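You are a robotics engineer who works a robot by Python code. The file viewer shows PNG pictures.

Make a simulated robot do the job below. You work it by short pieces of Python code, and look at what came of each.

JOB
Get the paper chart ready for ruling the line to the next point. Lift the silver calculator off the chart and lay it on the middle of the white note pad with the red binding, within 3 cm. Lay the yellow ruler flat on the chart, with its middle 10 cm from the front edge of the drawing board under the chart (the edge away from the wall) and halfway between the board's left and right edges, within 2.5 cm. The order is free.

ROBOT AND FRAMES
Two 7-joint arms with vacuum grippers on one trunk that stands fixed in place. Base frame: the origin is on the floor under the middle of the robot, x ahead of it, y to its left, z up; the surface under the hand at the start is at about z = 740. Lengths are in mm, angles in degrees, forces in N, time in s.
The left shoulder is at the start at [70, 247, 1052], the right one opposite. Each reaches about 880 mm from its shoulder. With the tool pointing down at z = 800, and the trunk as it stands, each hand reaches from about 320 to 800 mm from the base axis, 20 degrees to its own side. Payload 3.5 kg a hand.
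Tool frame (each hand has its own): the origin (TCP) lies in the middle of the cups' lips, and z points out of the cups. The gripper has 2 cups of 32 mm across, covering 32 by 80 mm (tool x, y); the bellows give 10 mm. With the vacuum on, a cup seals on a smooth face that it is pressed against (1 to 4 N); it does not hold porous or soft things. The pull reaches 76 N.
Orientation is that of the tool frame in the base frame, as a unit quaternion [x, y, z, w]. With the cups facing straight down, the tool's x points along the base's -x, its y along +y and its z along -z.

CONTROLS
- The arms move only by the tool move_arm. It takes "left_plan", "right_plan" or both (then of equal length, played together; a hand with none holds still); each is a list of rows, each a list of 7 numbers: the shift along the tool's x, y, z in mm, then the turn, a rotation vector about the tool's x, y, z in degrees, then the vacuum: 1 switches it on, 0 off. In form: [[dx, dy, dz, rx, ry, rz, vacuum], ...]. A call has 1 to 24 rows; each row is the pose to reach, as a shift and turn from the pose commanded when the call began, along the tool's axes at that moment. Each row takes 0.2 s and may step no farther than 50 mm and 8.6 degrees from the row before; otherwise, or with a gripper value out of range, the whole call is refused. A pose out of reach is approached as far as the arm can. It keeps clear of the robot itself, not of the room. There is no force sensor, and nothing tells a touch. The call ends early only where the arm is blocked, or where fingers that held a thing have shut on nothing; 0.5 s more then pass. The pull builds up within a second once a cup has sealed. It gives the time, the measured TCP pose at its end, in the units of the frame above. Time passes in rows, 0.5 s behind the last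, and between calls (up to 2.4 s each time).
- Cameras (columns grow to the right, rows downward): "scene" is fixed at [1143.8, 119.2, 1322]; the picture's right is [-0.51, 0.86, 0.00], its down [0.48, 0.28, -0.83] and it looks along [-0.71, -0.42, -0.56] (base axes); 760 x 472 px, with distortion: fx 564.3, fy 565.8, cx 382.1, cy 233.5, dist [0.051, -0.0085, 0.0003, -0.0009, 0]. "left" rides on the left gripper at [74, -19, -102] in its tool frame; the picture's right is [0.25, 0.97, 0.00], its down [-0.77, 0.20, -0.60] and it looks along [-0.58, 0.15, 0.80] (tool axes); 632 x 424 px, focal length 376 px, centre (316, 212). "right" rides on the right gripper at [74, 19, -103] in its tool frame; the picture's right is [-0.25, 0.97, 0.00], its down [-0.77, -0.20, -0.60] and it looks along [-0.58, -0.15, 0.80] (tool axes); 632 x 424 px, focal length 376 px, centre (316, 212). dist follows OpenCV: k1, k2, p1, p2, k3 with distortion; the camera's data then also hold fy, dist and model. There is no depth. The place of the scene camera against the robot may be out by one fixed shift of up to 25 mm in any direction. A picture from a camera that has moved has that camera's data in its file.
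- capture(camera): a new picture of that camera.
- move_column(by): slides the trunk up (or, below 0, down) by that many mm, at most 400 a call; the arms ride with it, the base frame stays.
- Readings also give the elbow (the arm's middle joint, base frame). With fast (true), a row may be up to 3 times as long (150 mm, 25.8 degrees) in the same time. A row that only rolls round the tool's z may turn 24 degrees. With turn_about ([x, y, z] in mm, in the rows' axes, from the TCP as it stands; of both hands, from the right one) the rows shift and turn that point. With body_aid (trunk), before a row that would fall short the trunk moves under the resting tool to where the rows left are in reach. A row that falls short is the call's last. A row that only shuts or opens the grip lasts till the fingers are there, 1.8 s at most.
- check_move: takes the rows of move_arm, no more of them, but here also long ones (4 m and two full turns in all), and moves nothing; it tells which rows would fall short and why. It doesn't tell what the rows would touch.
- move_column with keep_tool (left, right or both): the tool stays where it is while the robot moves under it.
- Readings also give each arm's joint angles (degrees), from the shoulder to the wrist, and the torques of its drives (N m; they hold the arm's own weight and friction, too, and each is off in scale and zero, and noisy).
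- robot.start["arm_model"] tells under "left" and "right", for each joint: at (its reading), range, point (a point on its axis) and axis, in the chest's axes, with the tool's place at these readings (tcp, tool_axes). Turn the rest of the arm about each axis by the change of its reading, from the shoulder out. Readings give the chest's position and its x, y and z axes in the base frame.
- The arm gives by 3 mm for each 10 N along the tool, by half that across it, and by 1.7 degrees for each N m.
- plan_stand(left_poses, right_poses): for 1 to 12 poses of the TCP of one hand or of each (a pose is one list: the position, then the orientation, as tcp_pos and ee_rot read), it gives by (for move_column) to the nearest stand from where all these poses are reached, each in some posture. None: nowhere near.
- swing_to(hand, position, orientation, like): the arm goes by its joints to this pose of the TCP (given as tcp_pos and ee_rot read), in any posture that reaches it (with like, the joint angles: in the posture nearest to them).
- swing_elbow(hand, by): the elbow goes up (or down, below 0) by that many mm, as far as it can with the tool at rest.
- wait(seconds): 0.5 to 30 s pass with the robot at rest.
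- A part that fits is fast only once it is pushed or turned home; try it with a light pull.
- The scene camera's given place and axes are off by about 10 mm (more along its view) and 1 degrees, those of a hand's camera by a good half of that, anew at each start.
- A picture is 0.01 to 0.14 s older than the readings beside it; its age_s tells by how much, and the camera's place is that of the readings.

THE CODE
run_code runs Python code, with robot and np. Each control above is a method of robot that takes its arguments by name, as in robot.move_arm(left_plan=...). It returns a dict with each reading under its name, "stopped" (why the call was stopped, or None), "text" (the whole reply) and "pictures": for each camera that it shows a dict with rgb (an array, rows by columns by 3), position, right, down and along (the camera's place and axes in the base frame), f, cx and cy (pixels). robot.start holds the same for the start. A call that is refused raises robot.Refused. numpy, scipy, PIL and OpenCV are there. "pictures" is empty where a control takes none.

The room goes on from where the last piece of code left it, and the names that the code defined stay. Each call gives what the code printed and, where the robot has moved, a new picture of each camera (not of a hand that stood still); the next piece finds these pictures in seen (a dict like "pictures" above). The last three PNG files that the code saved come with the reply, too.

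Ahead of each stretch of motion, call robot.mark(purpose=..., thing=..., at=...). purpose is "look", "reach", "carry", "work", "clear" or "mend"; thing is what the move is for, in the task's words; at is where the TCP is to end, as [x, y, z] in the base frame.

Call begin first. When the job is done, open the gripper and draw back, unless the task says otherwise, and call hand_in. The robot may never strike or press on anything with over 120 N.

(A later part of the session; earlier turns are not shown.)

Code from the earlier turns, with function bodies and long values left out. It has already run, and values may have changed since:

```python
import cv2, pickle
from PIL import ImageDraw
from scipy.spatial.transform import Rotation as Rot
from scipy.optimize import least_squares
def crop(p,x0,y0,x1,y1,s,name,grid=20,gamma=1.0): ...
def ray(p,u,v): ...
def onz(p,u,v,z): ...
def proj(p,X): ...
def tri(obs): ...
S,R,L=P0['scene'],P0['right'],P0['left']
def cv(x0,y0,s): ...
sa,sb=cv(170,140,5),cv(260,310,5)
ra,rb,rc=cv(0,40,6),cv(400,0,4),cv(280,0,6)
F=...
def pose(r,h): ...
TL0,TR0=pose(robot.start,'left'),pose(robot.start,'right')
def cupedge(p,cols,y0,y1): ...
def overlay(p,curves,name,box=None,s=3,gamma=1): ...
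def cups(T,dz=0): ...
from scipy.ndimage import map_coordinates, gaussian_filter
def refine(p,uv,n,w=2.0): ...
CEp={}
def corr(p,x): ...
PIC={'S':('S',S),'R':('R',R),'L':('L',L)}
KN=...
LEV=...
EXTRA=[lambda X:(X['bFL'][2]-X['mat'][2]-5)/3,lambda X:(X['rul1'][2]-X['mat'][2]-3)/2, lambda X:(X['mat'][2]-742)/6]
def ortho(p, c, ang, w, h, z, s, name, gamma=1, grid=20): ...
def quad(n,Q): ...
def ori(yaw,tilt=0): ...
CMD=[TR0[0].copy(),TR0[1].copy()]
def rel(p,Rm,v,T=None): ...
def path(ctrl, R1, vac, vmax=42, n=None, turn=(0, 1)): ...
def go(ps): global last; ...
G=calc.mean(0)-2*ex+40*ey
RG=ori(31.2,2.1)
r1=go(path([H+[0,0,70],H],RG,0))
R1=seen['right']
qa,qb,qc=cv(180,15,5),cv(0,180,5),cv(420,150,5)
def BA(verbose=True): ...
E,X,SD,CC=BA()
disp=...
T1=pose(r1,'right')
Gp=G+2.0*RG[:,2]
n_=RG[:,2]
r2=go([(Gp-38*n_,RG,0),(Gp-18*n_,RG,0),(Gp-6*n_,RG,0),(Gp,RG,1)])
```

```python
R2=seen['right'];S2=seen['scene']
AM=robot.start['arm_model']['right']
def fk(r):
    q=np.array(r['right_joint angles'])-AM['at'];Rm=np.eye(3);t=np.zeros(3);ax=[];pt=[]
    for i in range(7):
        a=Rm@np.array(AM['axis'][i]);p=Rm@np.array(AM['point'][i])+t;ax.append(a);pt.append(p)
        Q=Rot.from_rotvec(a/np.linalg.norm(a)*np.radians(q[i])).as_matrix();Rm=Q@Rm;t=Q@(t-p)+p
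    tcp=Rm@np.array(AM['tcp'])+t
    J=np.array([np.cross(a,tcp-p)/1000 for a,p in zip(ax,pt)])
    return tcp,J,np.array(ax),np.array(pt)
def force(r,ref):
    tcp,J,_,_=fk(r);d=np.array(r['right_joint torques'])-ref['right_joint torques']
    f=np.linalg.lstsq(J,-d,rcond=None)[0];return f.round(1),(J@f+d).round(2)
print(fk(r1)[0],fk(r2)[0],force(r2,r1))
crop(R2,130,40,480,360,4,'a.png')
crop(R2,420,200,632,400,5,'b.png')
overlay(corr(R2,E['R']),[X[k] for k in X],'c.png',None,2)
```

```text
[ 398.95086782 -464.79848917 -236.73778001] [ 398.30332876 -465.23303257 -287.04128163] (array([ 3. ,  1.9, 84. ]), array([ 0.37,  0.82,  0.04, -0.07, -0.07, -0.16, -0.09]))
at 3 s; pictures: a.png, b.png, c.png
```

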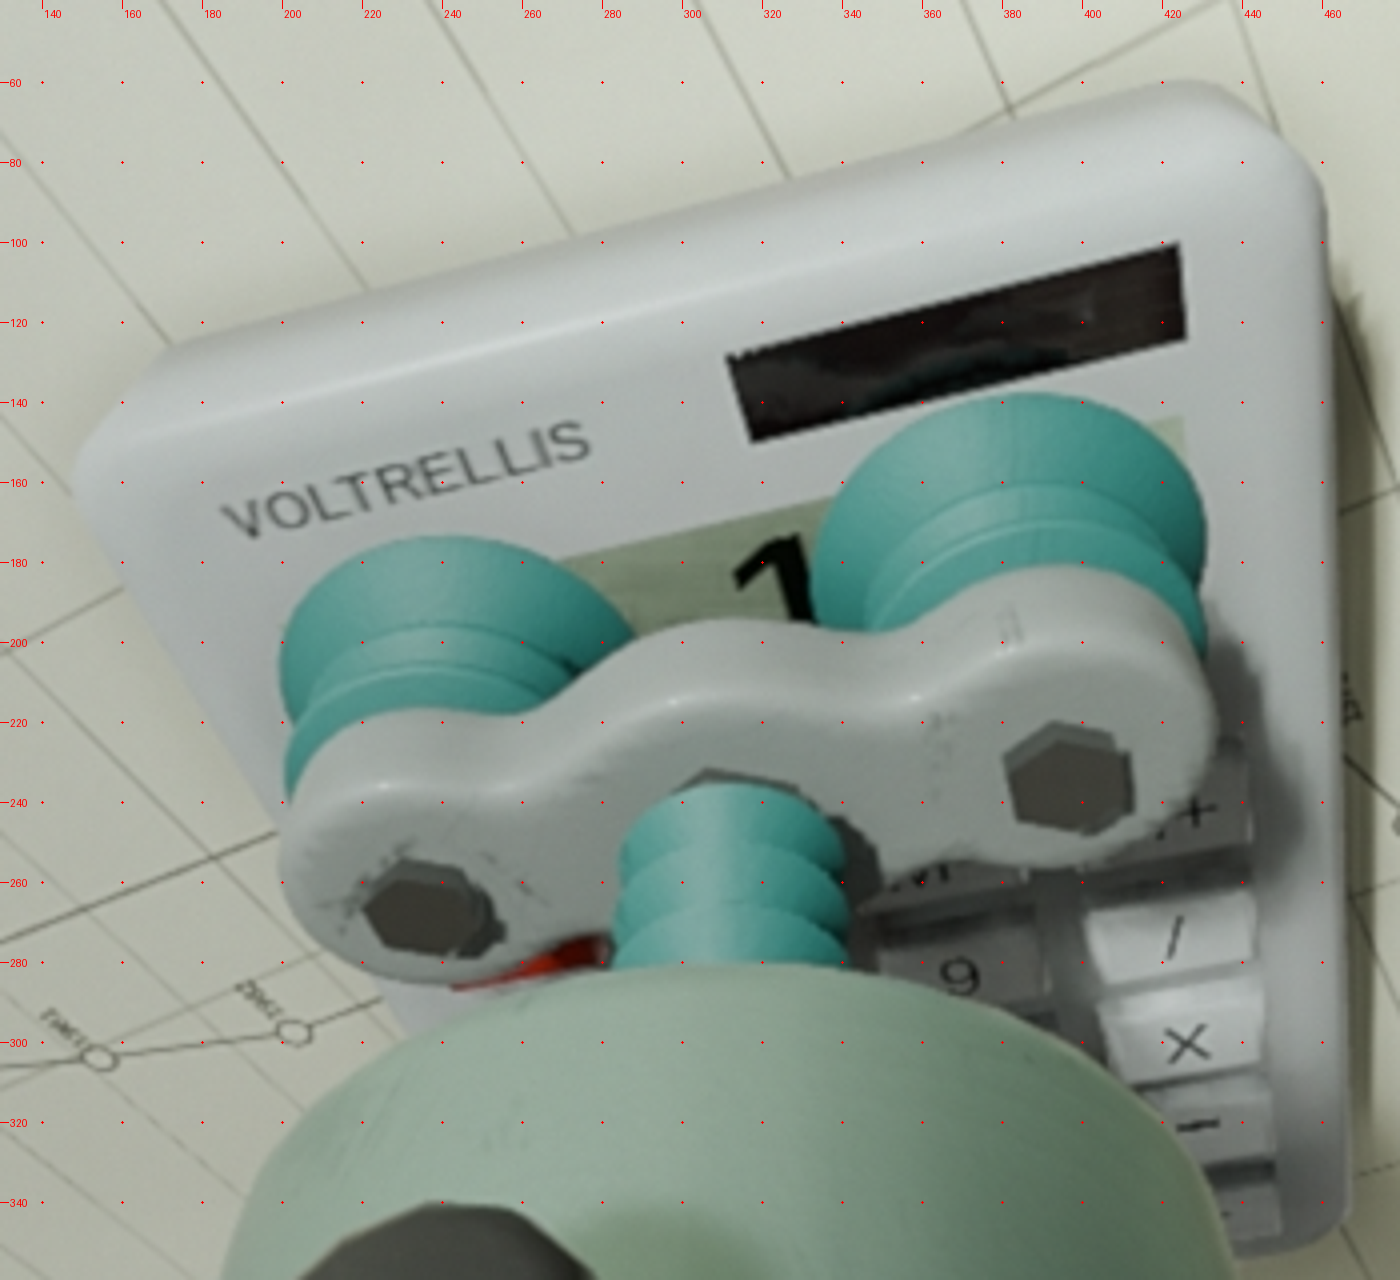

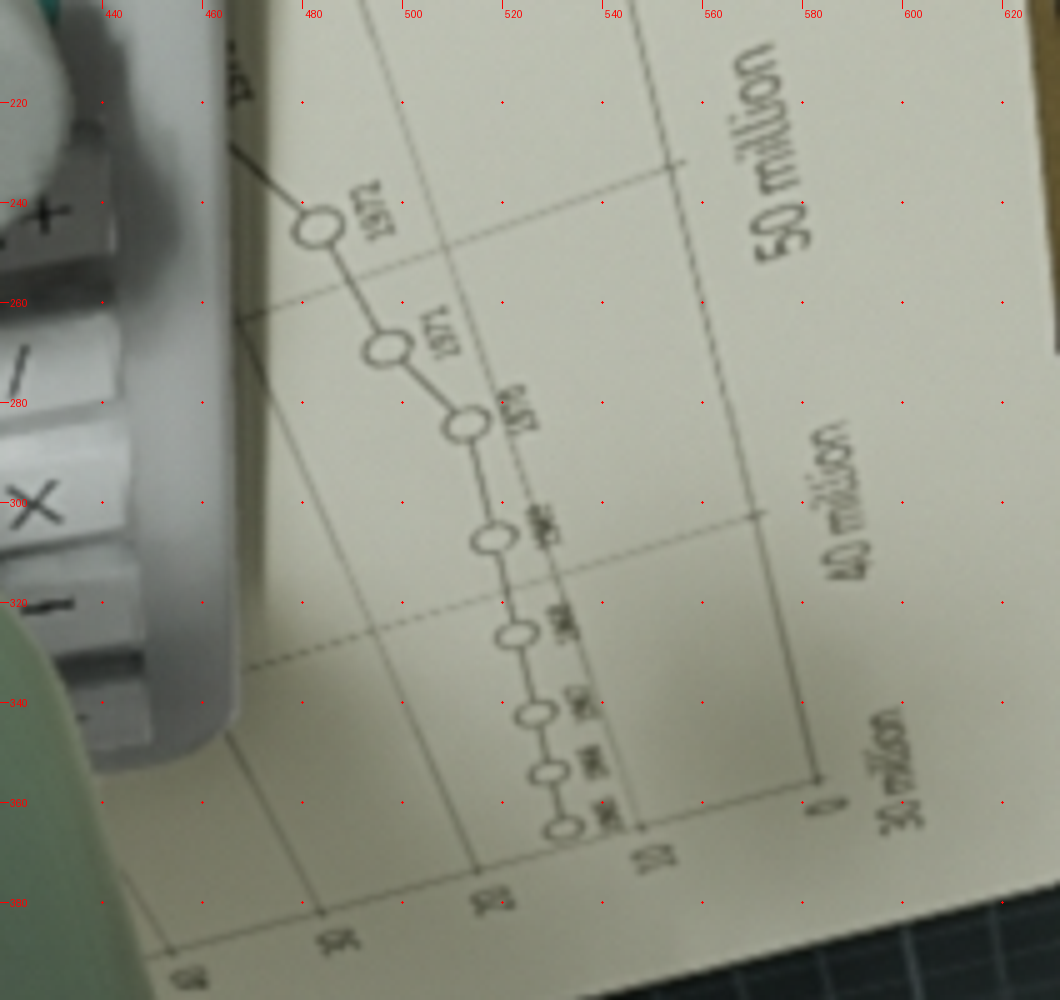

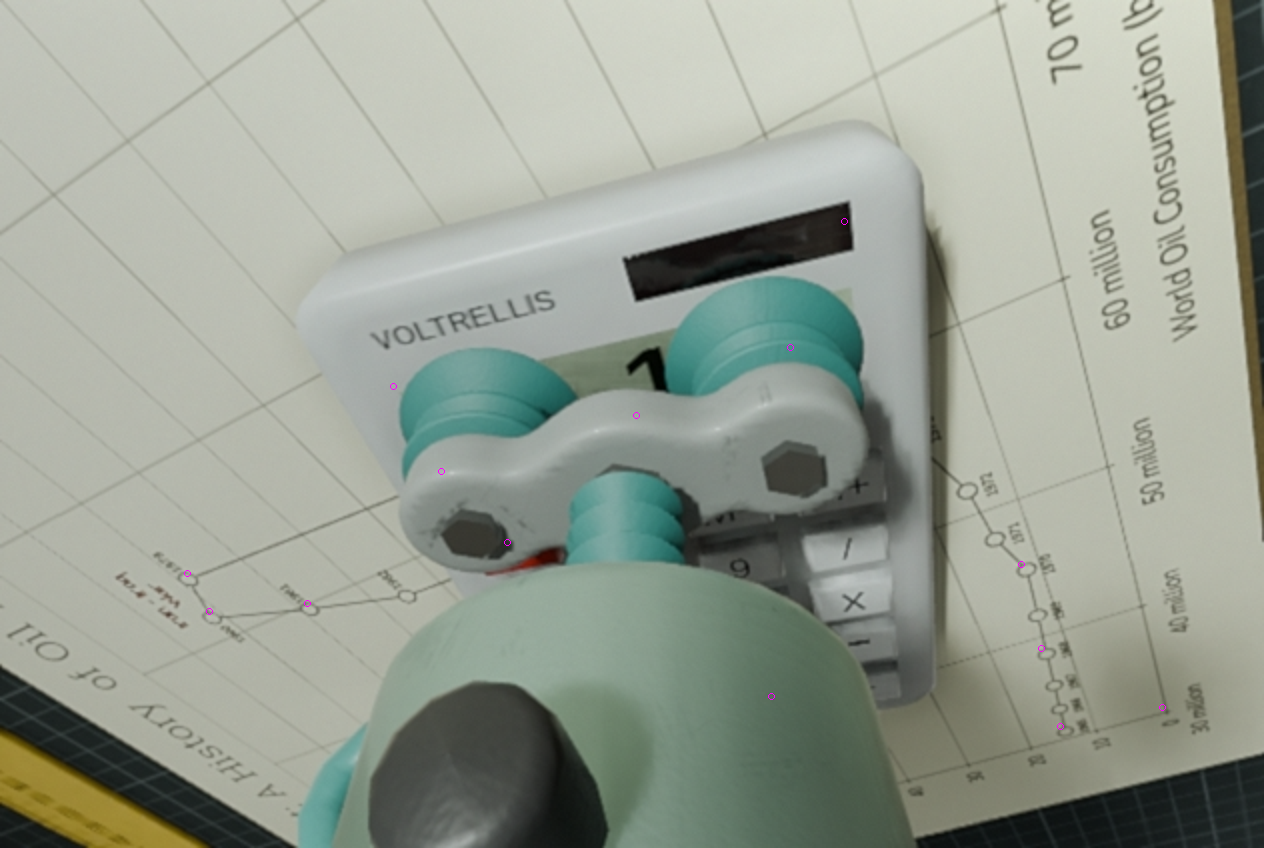

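```python
Sc=CC['S']
pad=quad('pad',[onz(Sc,*sb(*q),748.7) for q in[(545,119),(1271,259),(1231,708),(383,514)]])
yawP=16.6;u_=np.array([np.cos(np.radians(yawP)),np.sin(np.radians(yawP)),0])
Pp=pad.mean(0)-39.3*u_;Pp[2]=764.7;RP=ori(yawP+0.2,2.1)
robot.mark(purpose='carry',thing='silver calculator',at=Pp.tolist())
r3=go(path([CMD[0]+[0,0,25],CMD[0]+[4,6,45]],RG,1,n=4));print(force(r3,r1))
```

```text
pad [[635.1, -231.7, 748.7], [575.3, -29.7, 748.7], [717.6, 12.7, 748.7], [777.2, -189.2, 748.7]] centre [ 676.3 -109.5  748.7]
    210.7 106.5
    148.4 16.6
    210.5 -73.6
    148.3 -163.3
t: 4.4
left_tcp_pos: [456.4, -52.1, 974.1]
left_ee_rot: [-0.001, 1.0, 0.0, 0.001]
left_joint angles: [138.8, -5.3, 61.2, 94.2, 51.5, -46.0, 13.1]
left_joint torques: [16.16, 8.07, 3.44, -5.32, -0.24, 0.01, -0.01]
left_elbow: [316.8, 184.6, 1307.4]
right_tcp_pos: [402.6, -459.9, 807.7]
right_ee_rot: [-0.272, 0.962, -0.004, -0.018]
right_joint angles: [141.0, 14.9, -29.5, 119.7, -6.3, -20.6, -61.4]
right_joint torques: [-7.91, 7.28, 1.67, 7.64, 0.31, 0.05, -0.07]
right_elbow: [308.1, -352.3, 1296.6]
right joints allow a turn about the tool's z of: [240.0, -120.0]
trunk travel left (down, up): [-548.0, 292.0]
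chest position: [-0.6, -0.2, 1052.8]
chest axes: [[1.0, 0.0, -0.0002], [0.0, 1.0, 0.0], [0.0002, 0.0, 1.0]]
stopped None cmd [ 401.8 -460.9  808. ]
(array([ 3. ,  2.4, 77.5]), array([ 0.43,  0.85,  0.04, -0.  , -0.01, -0.  , -0.04]))
at 4 s; pictures: scene, right
```

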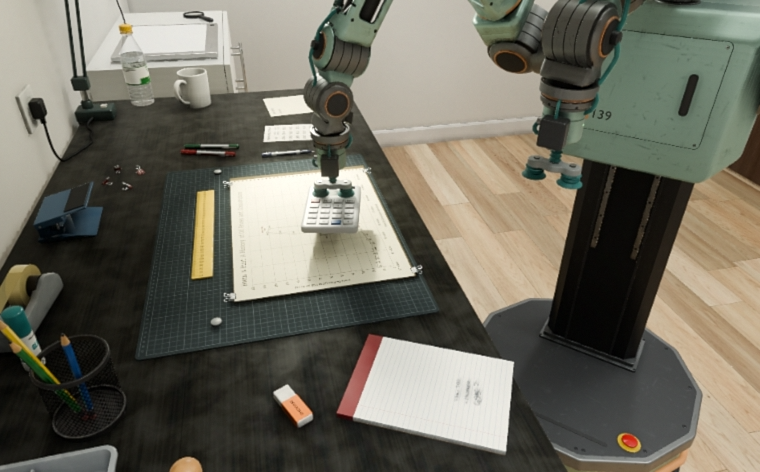

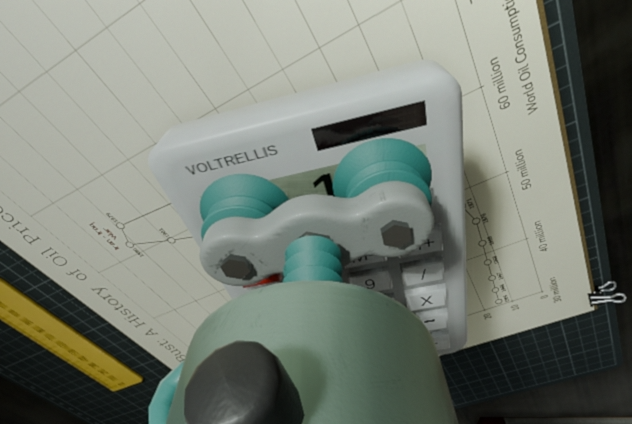

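```python
A=Pp+[0,0,8]
ps=path([CMD[0]+[45,65,30],A+[0,0,85],A],RP,1,vmax=44,turn=(0,0.85))
ps=ps[:-1]+[(Pp+[0,0,4],RP,1),(Pp,RP,1)]
print(len(ps),np.array([q[0] for q in ps]).round(0))
ck=robot.check_move(right_plan=[rel(*q) for q in ps])['text'];print(ck)
if ck.startswith('every row'):
    robot.mark(purpose='carry',thing='silver calculator',at=Pp.tolist())
    r4=go(ps)
```

```text
16 [[ 405. -457.  810.]
 [ 413. -444.  814.]
 [ 427. -425.  819.]
 [ 445. -399.  824.]
 [ 466. -369.  829.]
 [ 489. -336.  832.]
 [ 514. -300.  833.]
 [ 539. -264.  833.]
 [ 563. -229.  831.]
 [ 586. -196.  827.]
 [ 607. -166.  819.]
 [ 624. -142.  807.]
 [ 635. -127.  792.]
 [ 638. -121.  778.]
 [ 639. -121.  769.]
 [ 639. -121.  765.]]
every row is in reach
t: 7.8
left_tcp_pos: [456.2, -52.0, 974.3]
left_ee_rot: [-0.001, 1.0, 0.0, 0.001]
left_joint angles: [138.8, -5.3, 61.2, 94.3, 51.5, -46.0, 13.1]
left_joint torques: [16.33, 7.62, 3.89, -6.35, -0.16, -0.03, -0.02]
left_elbow: [316.8, 184.6, 1307.4]
right_tcp_pos: [639.6, -118.5, 766.2]
right_ee_rot: [-0.149, 0.989, -0.001, -0.018]
right_joint angles: [115.5, -10.6, 7.3, 71.3, 2.9, -45.8, -6.4]
right_joint torques: [-20.16, -2.4, 0.64, 14.1, 0.18, -0.13, 0.0]
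right_elbow: [398.7, -175.7, 1177.7]
right joints allow a turn about the tool's z of: [230.0, -70.0]
trunk travel left (down, up): [-548.0, 292.0]
chest position: [-0.8, -0.1, 1052.9]
chest axes: [[1.0, 0.0, 0.0], [0.0, 1.0, -0.0001], [0.0, 0.0001, 1.0]]
stopped None cmd [ 638.6 -120.7  764.7]
at 8 s; pictures: scene, right
```

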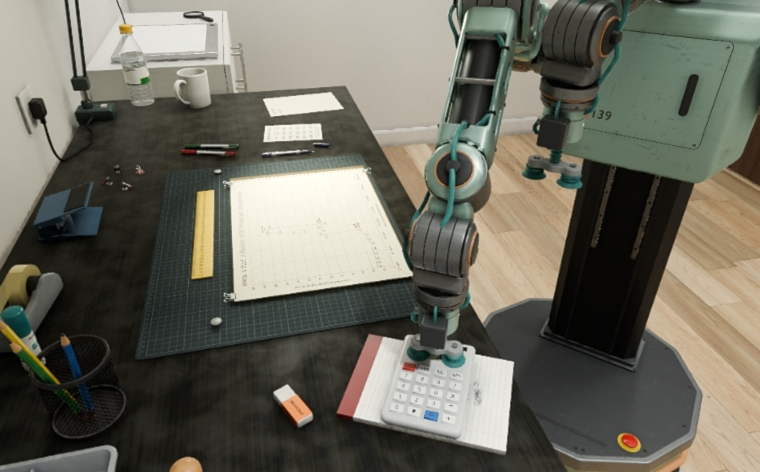

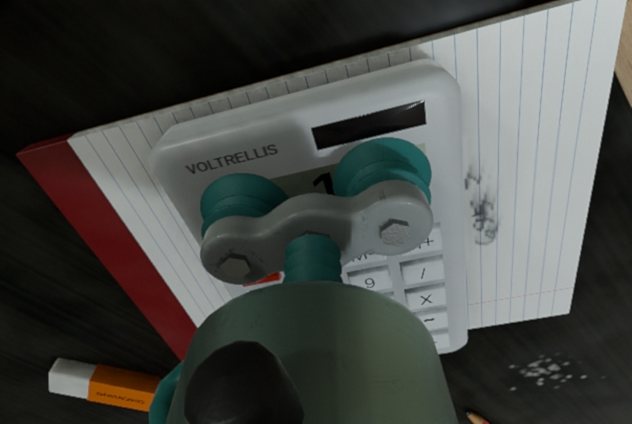

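```python
R4=seen['right'];S4=seen['scene']
crop(S4,330,310,530,460,6,'a.png')
crop(R4,0,0,632,424,2,'b.png',gamma=.6,grid=40)
overlay(corr(R4,E['R']),[np.r_[pad,pad[:1]]],'c.png',None,2,.6)
print(fk(r4)[0]+[0,0,1052],fk(r2)[0]+[0,0,1052],fk(r3)[0]+[0,0,1052],fk(r1)[0]+[0,0,1052])
ruler=quad('ruler',[X[k] for k in('rul0','rul1','rul2','rul3')])
# plate shift as a contact gauge
def shift(a,b,box):
    x0,y0,x1,y1=box
    def e(p):
        g=cv2.cvtColor(p['rgb'],cv2.COLOR_RGB2GRAY).astype(np.float32);g=np.log(g+8)
        return np.hypot(cv2.Sobel(g,cv2.CV_32F,1,0),cv2.Sobel(g,cv2.CV_32F,0,1))[y0:y1,x0:x1].copy()
    return cv2.phaseCorrelate(e(a),e(b))
for bx in[(300,90,440,155),(180,135,290,180),(395,260,450,335)]: print(shift(R2,R4,bx))
```

```text
[ 638.79056107 -118.92771548  765.77180509] [ 398.30332876 -465.23303257  764.95871837] [ 401.52392268 -459.05266561  808.65325315] [ 398.95086782 -464.79848917  815.26221999]
ruler [[651.7, -533.2, 745.3], [430.9, -752.4, 745.7], [456.2, -778.2, 745.9], [676.6, -557.6, 746.0]] centre [ 553.9 -655.4  745.7]
    311.2 -135.2
    36.1 -45.5
    311.9 45.0
    34.8 135.7
((-0.5243492635776192, -0.868021825044238), 0.787034476612821)
((-0.14974088266296093, -0.5170421346200769), 0.9324826855129665)
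((0.18626118952711224, -1.5004107167222713), 0.6071956566704644)
at 8 s; pictures: a.png, b.png, c.png
```

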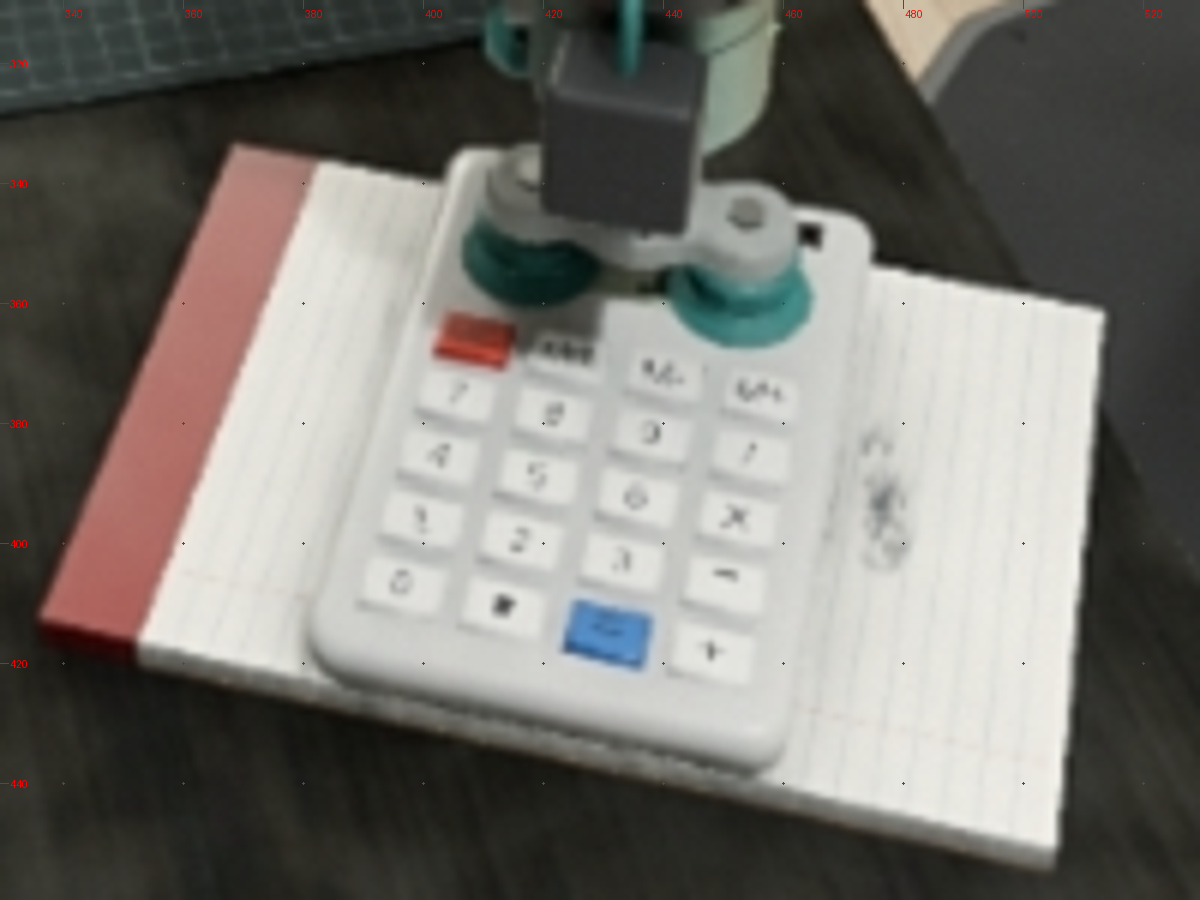

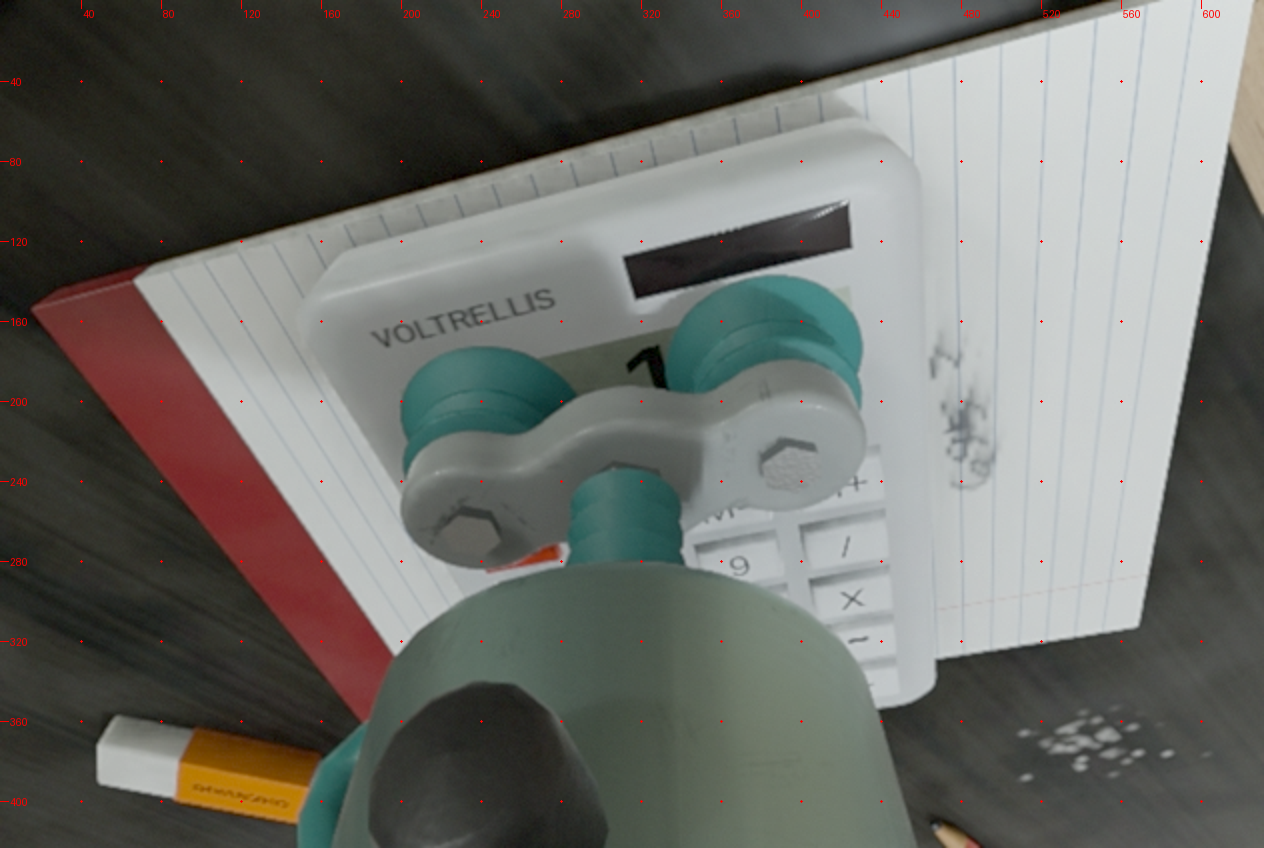

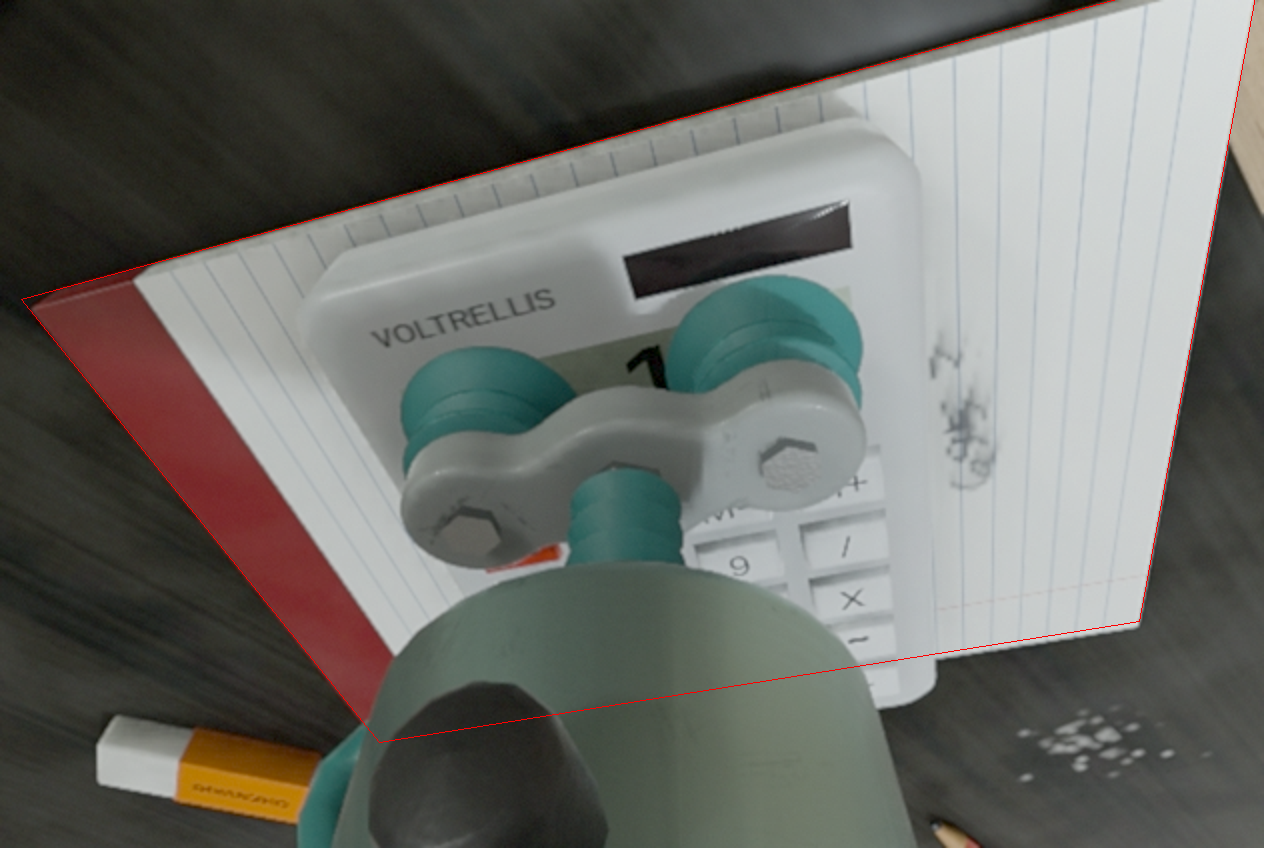

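```python
robot.mark(purpose='clear',thing='silver calculator',at=(Pp-[0,0,1]).tolist())
r5=go([(Pp-[0,0,1],RP,0),(Pp-[0,0,1],RP,0)])
f=force(r5,r4)[0];print(f)
GR=ruler.mean(0);RR=ori(-45.1)
if f[2]<-50:
    robot.mark(purpose='reach',thing='yellow ruler',at=GR.tolist())
    H=GR+[0,0,38]
    ps=path([CMD[0]+[0,0,130],H+[0,0,80],H],RR,0,vmax=46,turn=(0.08,0.92));print(len(ps))
    r6=go(ps)
```

```text
t: 8.8
left_tcp_pos: [456.3, -52.1, 974.2]
left_ee_rot: [-0.001, 1.0, 0.0, 0.001]
left_joint angles: [138.8, -5.3, 61.2, 94.3, 51.5, -46.0, 13.1]
left_joint torques: [16.45, 7.77, 2.51, -5.55, -0.21, -0.03, -0.01]
left_elbow: [316.8, 184.6, 1307.4]
right_tcp_pos: [638.5, -120.1, 764.9]
right_ee_rot: [-0.149, 0.989, -0.001, -0.018]
right_joint angles: [115.4, -10.6, 7.2, 71.3, 2.9, -45.7, -6.4]
right_joint torques: [26.23, 2.69, 1.53, -5.38, 0.01, 0.09, -0.07]
right_elbow: [400.2, -177.9, 1172.3]
right joints allow a turn about the tool's z of: [230.0, -70.0]
trunk travel left (down, up): [-548.0, 292.0]
chest position: [-0.7, -0.2, 1052.8]
chest axes: [[1.0, 0.0, -0.0001], [0.0, 1.0, 0.0], [0.0001, 0.0, 1.0]]
stopped None cmd [ 638.6 -120.7  763.7]
[ -0.2   0.2 -81.2]
20
t: 13.3
left_tcp_pos: [456.3, -52.3, 974.2]
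left_ee_rot: [-0.001, 1.0, 0.0, 0.001]
left_joint angles: [138.8, -5.3, 61.2, 94.3, 51.4, -46.0, 13.1]
left_joint torques: [16.89, 7.65, 3.36, -5.6, -0.18, 0.04, 0.04]
left_elbow: [316.8, 184.6, 1307.4]
right_tcp_pos: [554.2, -652.7, 782.5]
right_ee_rot: [0.381, 0.925, 0.0, -0.001]
right_joint angles: [115.7, 37.9, -13.3, 56.3, 5.1, -53.9, 1.0]
right_joint torques: [23.1, -7.25, 1.47, -6.95, 0.02, 0.06, -0.06]
right_elbow: [332.1, -471.4, 1143.3]
right joints allow a turn about the tool's z of: [230.0, -240.0]
trunk travel left (down, up): [-548.0, 292.0]
chest position: [-0.7, -0.4, 1052.8]
chest axes: [[1.0, 0.0, -0.0001], [0.0, 1.0, 0.0002], [0.0001, -0.0002, 1.0]]
stopped None cmd [ 553.9 -655.4  783.7]
at 13 s; pictures: scene, right
```

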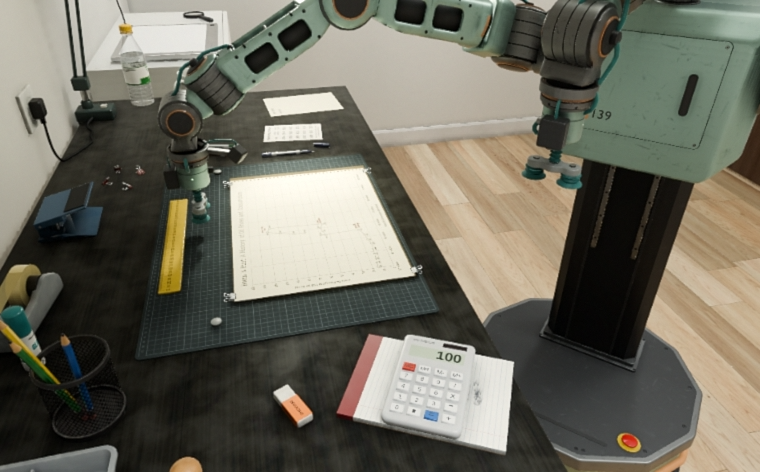

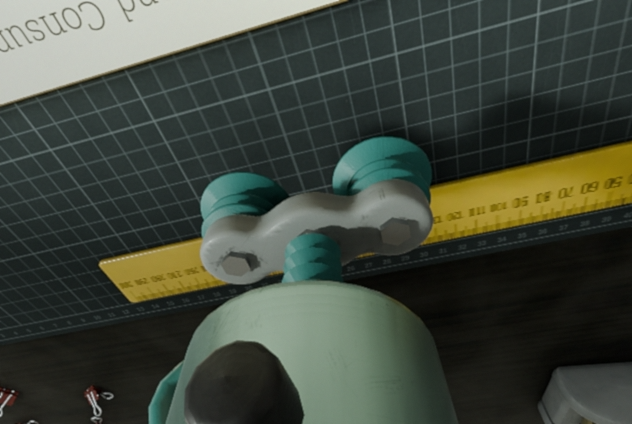

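```python
R6=seen['right'];S6=seen['scene']
R6b=robot.capture(camera='right')['pictures']['right']
print('change',np.abs(gaussian_filter(R6['rgb'].astype(float)-R6b['rgb'],(2,2,0))).max())
crop(S6,120,170,260,330,7,'a.png',grid=10)
R6c=corr(R6,E['R']);S6c=corr(S6,E['S'])
ortho(R6c,GR,44.9,420,240,745.7,3,'b.png',.7,10)
ortho(S6c,GR,44.9,420,240,745.7,3,'c.png',.7,10)
```

```text
change 9.12334853770535
at 13 s; pictures: a.png, b.png, c.png
```

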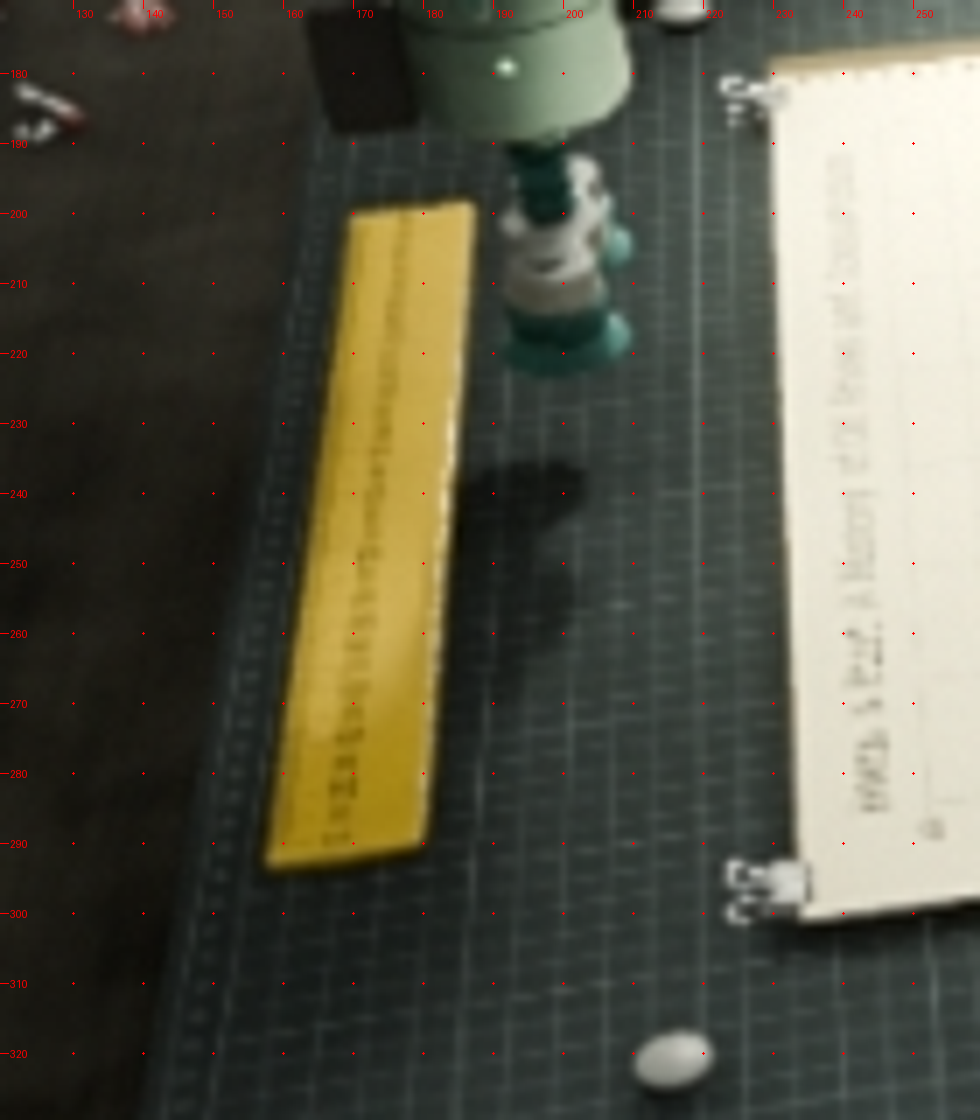

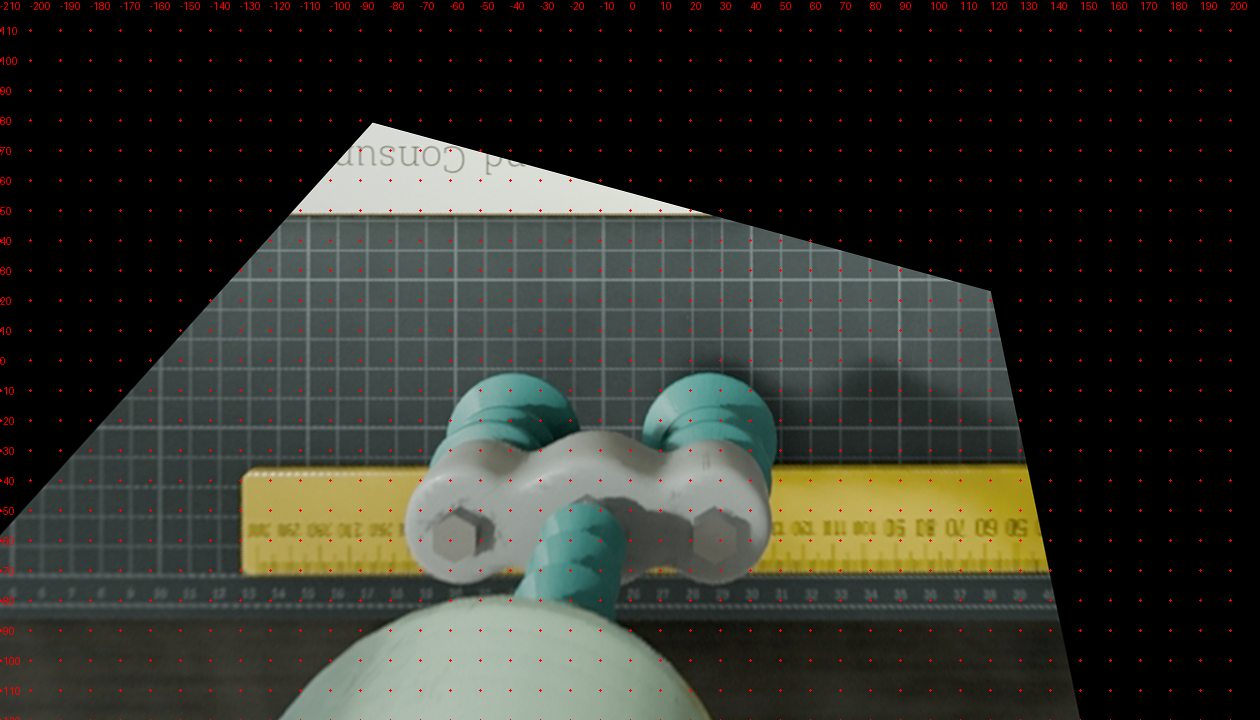

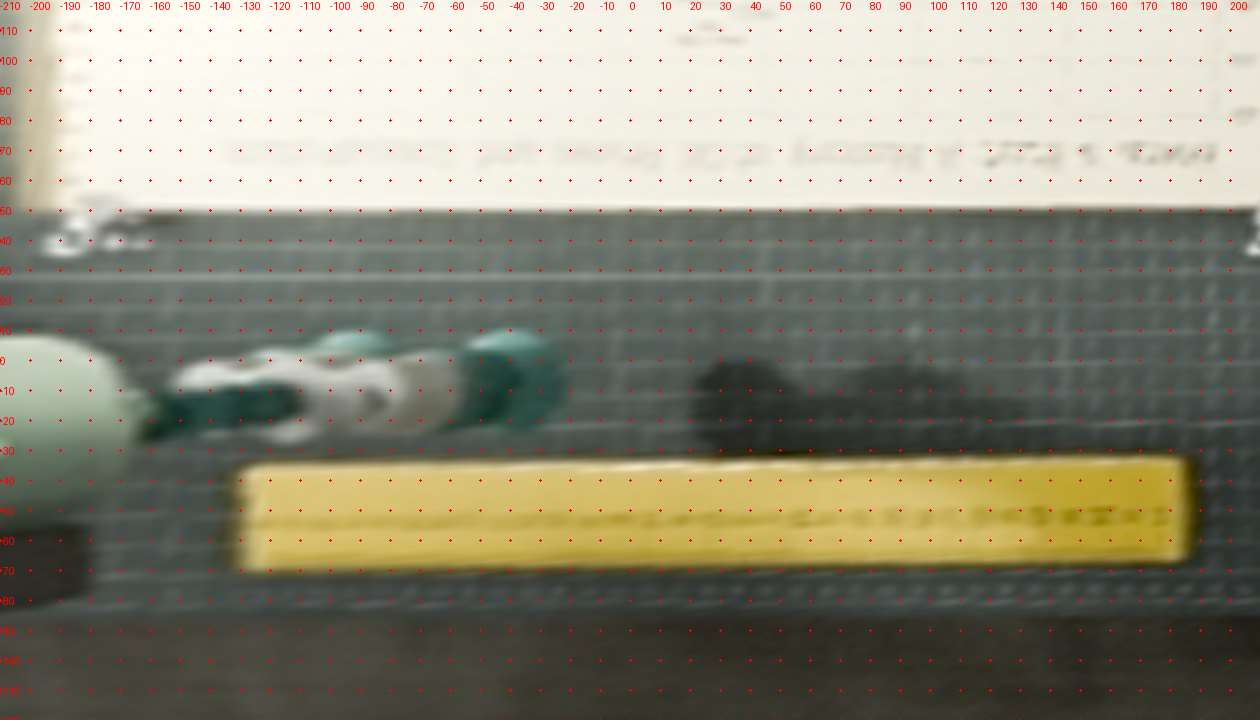

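```python
eu=np.array([np.cos(np.radians(44.9)),np.sin(np.radians(44.9)),0]);ev=np.array([-eu[1],eu[0],0])
GR2=GR+25.5*eu-52.3*ev;GR2[2]=746.6;RR=ori(-44.8);print(GR2)
H=GR2+[0,-1,15]
ps=path([(CMD[0]+H)/2+[10,-4,10],H],RR,0,n=4)
ck=robot.check_move(right_plan=[rel(*q) for q in ps+[(GR2-[0,0,5],RR,0)]])['text'];print(ck)
if ck.startswith('every row'):
    robot.mark(purpose='reach',thing='yellow ruler',at=GR2.tolist())
    r7=go(ps)
```

```text
[ 608.83930244 -674.40336977  746.6       ]
right hand would fall short: row 5 (row 5: the arm is stretched; short by 21.0 mm and 0.0 degrees; the last pose is in reach with the trunk moved by -50.0 mm; with body_aid the robot looks for a place from which the rows are in reach)
at 13 s; pictures: scene
```

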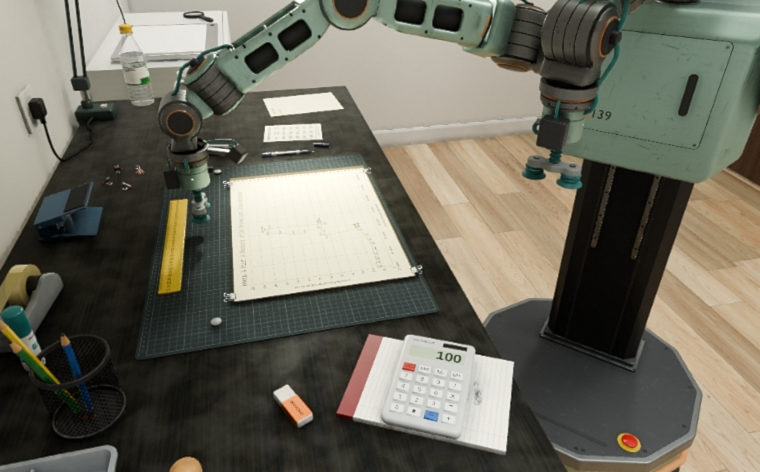

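```python
def pq(p,Rm): return [*map(float,p),*map(float,Rot.from_matrix(Rm).as_quat())]
TGT=np.array([390.4,-465,750])
print(robot.plan_stand(right_poses=[pq(GR2-[0,0,5],RR),pq(GR2+[0,0,15],RR),pq(GR2+[0,0,40],RR),pq(TGT,RR),pq(TGT+[0,0,150],RR)]))
for d in(5,10,15,20,30):
    print(d,robot.plan_stand(right_poses=[pq(GR2-[0,0,5]-d*ev,RR)])['text'])
print(fk(r6)[0]+r6['chest position'],r6['right_tcp_pos'])
for j4 in(56.3,45,35,30,25,20,15,10,2):
    q=list(r6['right_joint angles']);q[3]=j4
    _,_,ax,pt=fk({'right_joint angles':q});print(j4,np.linalg.norm(pt[5]-pt[1]).round(1))
for by in(0,-50,-80,-100,-120,-150): print(by,np.linalg.norm(GR2+[0,0,131]-[69.2,-246.9,1052.8+by]).round(1))
```

```text
{'stopped': None, 'text': 'by: None', 'by': None, 'pictures': {}}
5 by: None
10 by: None
15 by: None
20 by: None
30 by: None
[ 553.74063799 -653.6416749   783.81607901] [554.2, -652.7, 782.5]
56.3 638.5
45 662.0
35 677.5
30 683.3
25 687.9
20 691.1
15 693.0
10 693.6
2 691.8
0 710.4
-50 699.7
-80 695.0
-100 692.5
-120 690.7
-150 688.9
at 13 s; pictures: scene
```

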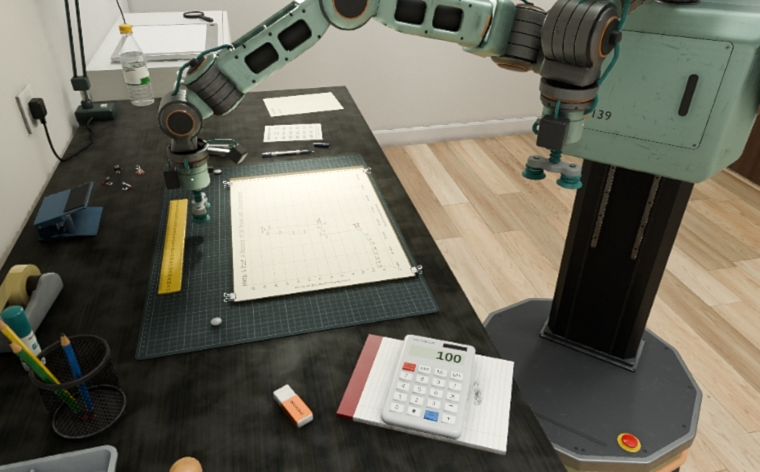

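```python
for u in(0,-30,-60):
  for d in(0,3,6,10,15,20,30):
    print(u,d,robot.plan_stand(right_poses=[pq(GR2-[0,0,3]+d*ev+u*eu,RR)])['text'],end=' | ')
  print()
for u in (0,-20,-40,-60,-80):
  for tl in(0,-1.5,-3):
    Rt=ori(-44.8,tl);g=GR2+u*eu
    w=g-[0,0,3]-190*Rt[:,2]-[69.2,-246.9,1052.8]
    print(u,tl,np.linalg.norm(w).round(1),np.linalg.norm(w[:2]).round(1),robot.plan_stand(right_poses=[pq(g-[0,0,3],Rt)])['text'],robot.check_move(right_plan=[rel(g+[0,0,15],Rt,0),rel(g-[0,0,3],Rt,0)])['text'][:220])
```

```text
0 0 by: None | 0 3 by: None | 0 6 by: None | 0 10 by: None | 0 15 by: None | 0 20 by: None | 0 30 by: -100.0 | 
-30 0 by: None | -30 3 by: None | -30 6 by: None | -30 10 by: None | -30 15 by: None | -30 20 by: None | -30 30 by: -100.0 | 
-60 0 by: None | -60 3 by: None | -60 6 by: None | -60 10 by: None | -60 15 by: None | -60 20 by: None | -60 30 by: -100.0 | 
0 0 698.7 688.5 by: None right hand would fall short: row 2 (row 2: the arm is stretched; short by 12.0 mm and 0.0 degrees; the last pose is in reach with the trunk moved by -50.0 mm; with body_aid the robot looks for a place from which the rows
0 -1.5 693.8 683.5 by: None every row is in reach
0 -3 689.0 678.6 by: None every row is in reach
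-20 0 696.7 686.4 by: None every row is in reach
-20 -1.5 691.8 681.4 by: None every row is in reach
-20 -3 687.0 676.5 by: None every row is in reach
-40 0 695.2 684.9 by: None every row is in reach
-40 -1.5 690.3 680.0 by: None every row is in reach
-40 -3 685.5 675.0 by: None every row is in reach
-60 0 694.3 684.0 by: None every row is in reach
-60 -1.5 689.5 679.1 by: None every row is in reach
-60 -3 684.6 674.1 by: None every row is in reach
-80 0 694.0 683.7 by: None every row is in reach
-80 -1.5 689.2 678.8 by: None every row is in reach
-80 -3 684.3 673.8 by: None every row is in reach
at 13 s; pictures: scene
```

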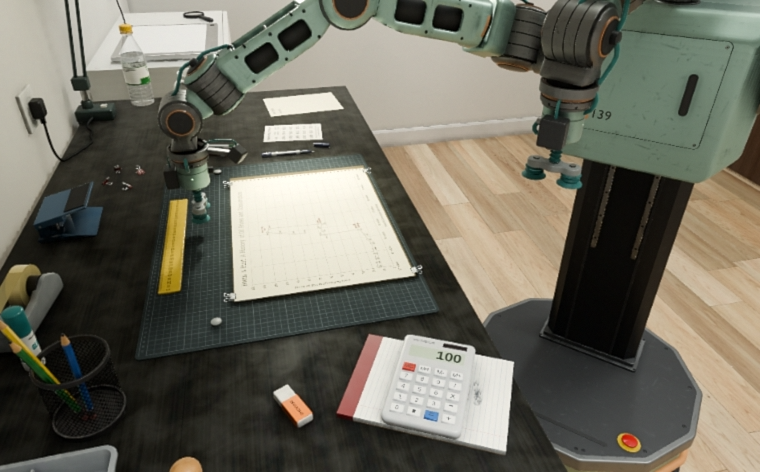

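```python
eu2=np.array([np.cos(np.radians(45.25)),np.sin(np.radians(45.25)),0])
GR3=GR2-40*eu2
robot.mark(purpose='reach',thing='yellow ruler',at=GR3.tolist())
r7=robot.move_column(by=-100,keep_tool='right');print(r7['text'])
CMD[0],CMD[1]=pose(r7,'right')
H=GR3+[0,0,16]
ps=path([(CMD[0]+H)/2+[4,-6,8],H],RR,0,n=5)
ck=robot.check_move(right_plan=[rel(*q) for q in ps+[(GR3-[0,0,5],RR,0)]])['text'];print(ck)
if ck.startswith('every row') and not r7['stopped']:
    r8=go(ps)
```

```text
t: 15.3
left_tcp_pos: [455.4, -52.1, 877.1]
left_ee_rot: [-0.001, 1.0, 0.0, 0.001]
left_joint angles: [138.7, -5.2, 61.2, 94.4, 51.5, -45.8, 13.1]
left_joint torques: [16.04, 7.68, 3.97, -5.54, -0.24, 0.07, 0.11]
left_elbow: [313.6, 186.8, 1206.9]
right_tcp_pos: [555.1, -653.9, 783.4]
right_ee_rot: [0.381, 0.925, 0.0, -0.001]
right_joint angles: [127.3, 34.8, -18.7, 57.9, 8.9, -61.9, -1.7]
right_joint torques: [21.48, -8.79, 1.89, -7.6, -0.06, 0.15, 0.01]
right_elbow: [317.0, -457.4, 1106.6]
trunk travel left (down, up): [-448.0, 392.0]
chest position: [-0.2, 0.1, 952.8]
chest axes: [[1.0, 0.0, -0.0001], [0.0, 1.0, 0.0002], [0.0001, -0.0002, 1.0]]
every row is in reach
t: 16.9
left_tcp_pos: [455.4, -52.3, 876.8]
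left_ee_rot: [-0.001, 1.0, 0.0, 0.001]
left_joint angles: [138.7, -5.3, 61.2, 94.3, 51.5, -45.8, 13.1]
left_joint torques: [16.69, 7.66, 3.59, -5.79, -0.13, 0.02, 0.0]
left_elbow: [313.3, 187.3, 1208.0]
right_tcp_pos: [581.8, -701.9, 762.4]
right_ee_rot: [0.382, 0.924, 0.001, 0.003]
right_joint angles: [108.5, 40.1, -10.8, 29.0, 4.1, -74.7, -0.3]
right_joint torques: [22.38, -4.83, 1.4, -7.96, -0.09, -0.04, -0.07]
right_elbow: [336.4, -478.9, 1009.5]
right joints allow a turn about the tool's z of: [190.0, -200.0]
trunk travel left (down, up): [-448.0, 392.0]
chest position: [-0.3, 0.2, 952.9]
chest axes: [[1.0, 0.0, 0.0], [0.0, 1.0, 0.0], [0.0, 0.0, 1.0]]
stopped None cmd [ 580.7 -702.8  762.6]
at 17 s; pictures: scene, right, left
```

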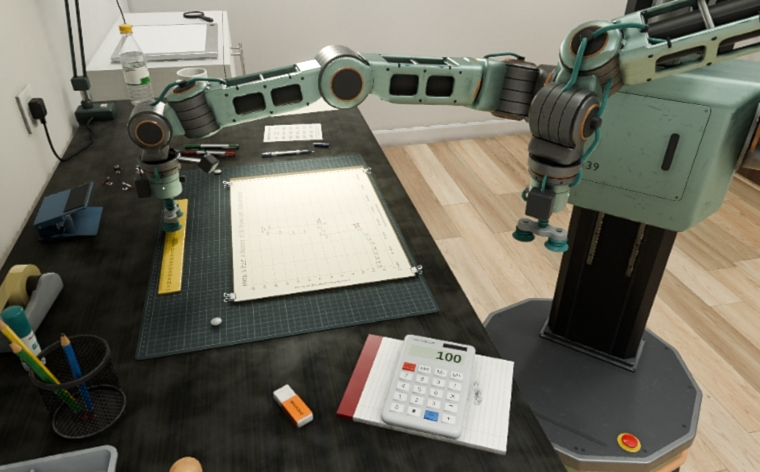

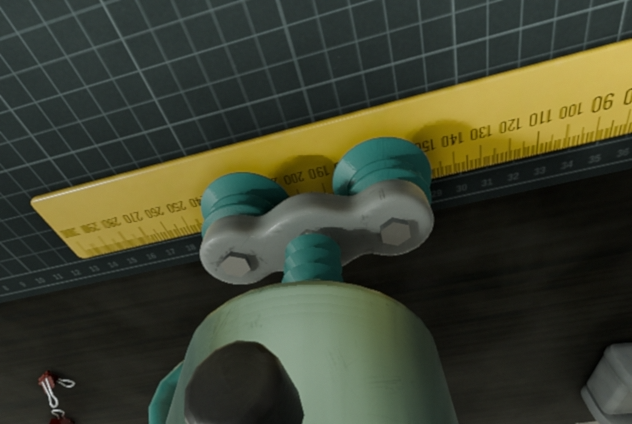

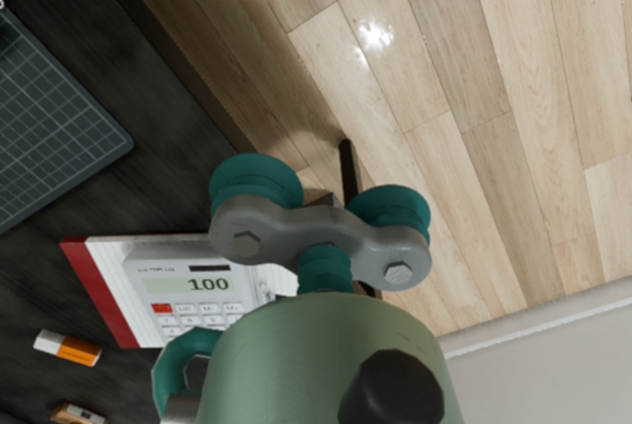

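```python
R8=seen['right'];S8=seen['scene'];L8=seen['left']
# hand camera in the tool frame, then put on the measured pose
c0=corr(R,E['R'])
CT={k:TR0[1].T@c0[k] for k in('right','down','along')};CT['position']=TR0[1].T@(c0['position']-TR0[0])
def hcam(p,T):
    q=dict(p)
    for k in('right','down','along'): q[k]=T[1]@CT[k]
    q['position']=T[0]+T[1]@CT['position'];return q
T8=pose(r8,'right');R8c=hcam(R8,T8);print(R8c['position'],corr(R8,E['R'])['position'],CT)
im=ortho(R8c,T8[0],45.25,280,100,746.6,5,None,.8,10)
d=ImageDraw.Draw(im)
for sy in(-24,24): d.ellipse([(140+sy-16)*5,(50-16)*5,(140+sy+16)*5,(50+16)*5],outline=(255,0,255))
im.save('a.png')
crop(R8,0,130,240,310,6,'b.png',gamma=.8)
crop(R8,400,20,632,210,6,'c.png',gamma=.8)
```

```text
[ 544.87509428 -637.42372198  869.0817553 ] [ 544.10698938 -638.03125979  869.15977901] {'right': array([-0.26211294,  0.96501684, -0.00626984]), 'down': array([-0.76721379, -0.21231895, -0.60523026]), 'along': array([-0.5853886 , -0.15382838,  0.79602577]), 'position': array([  71.16428447,   20.02124809, -106.94124669])}
at 17 s; pictures: a.png, b.png, c.png
```

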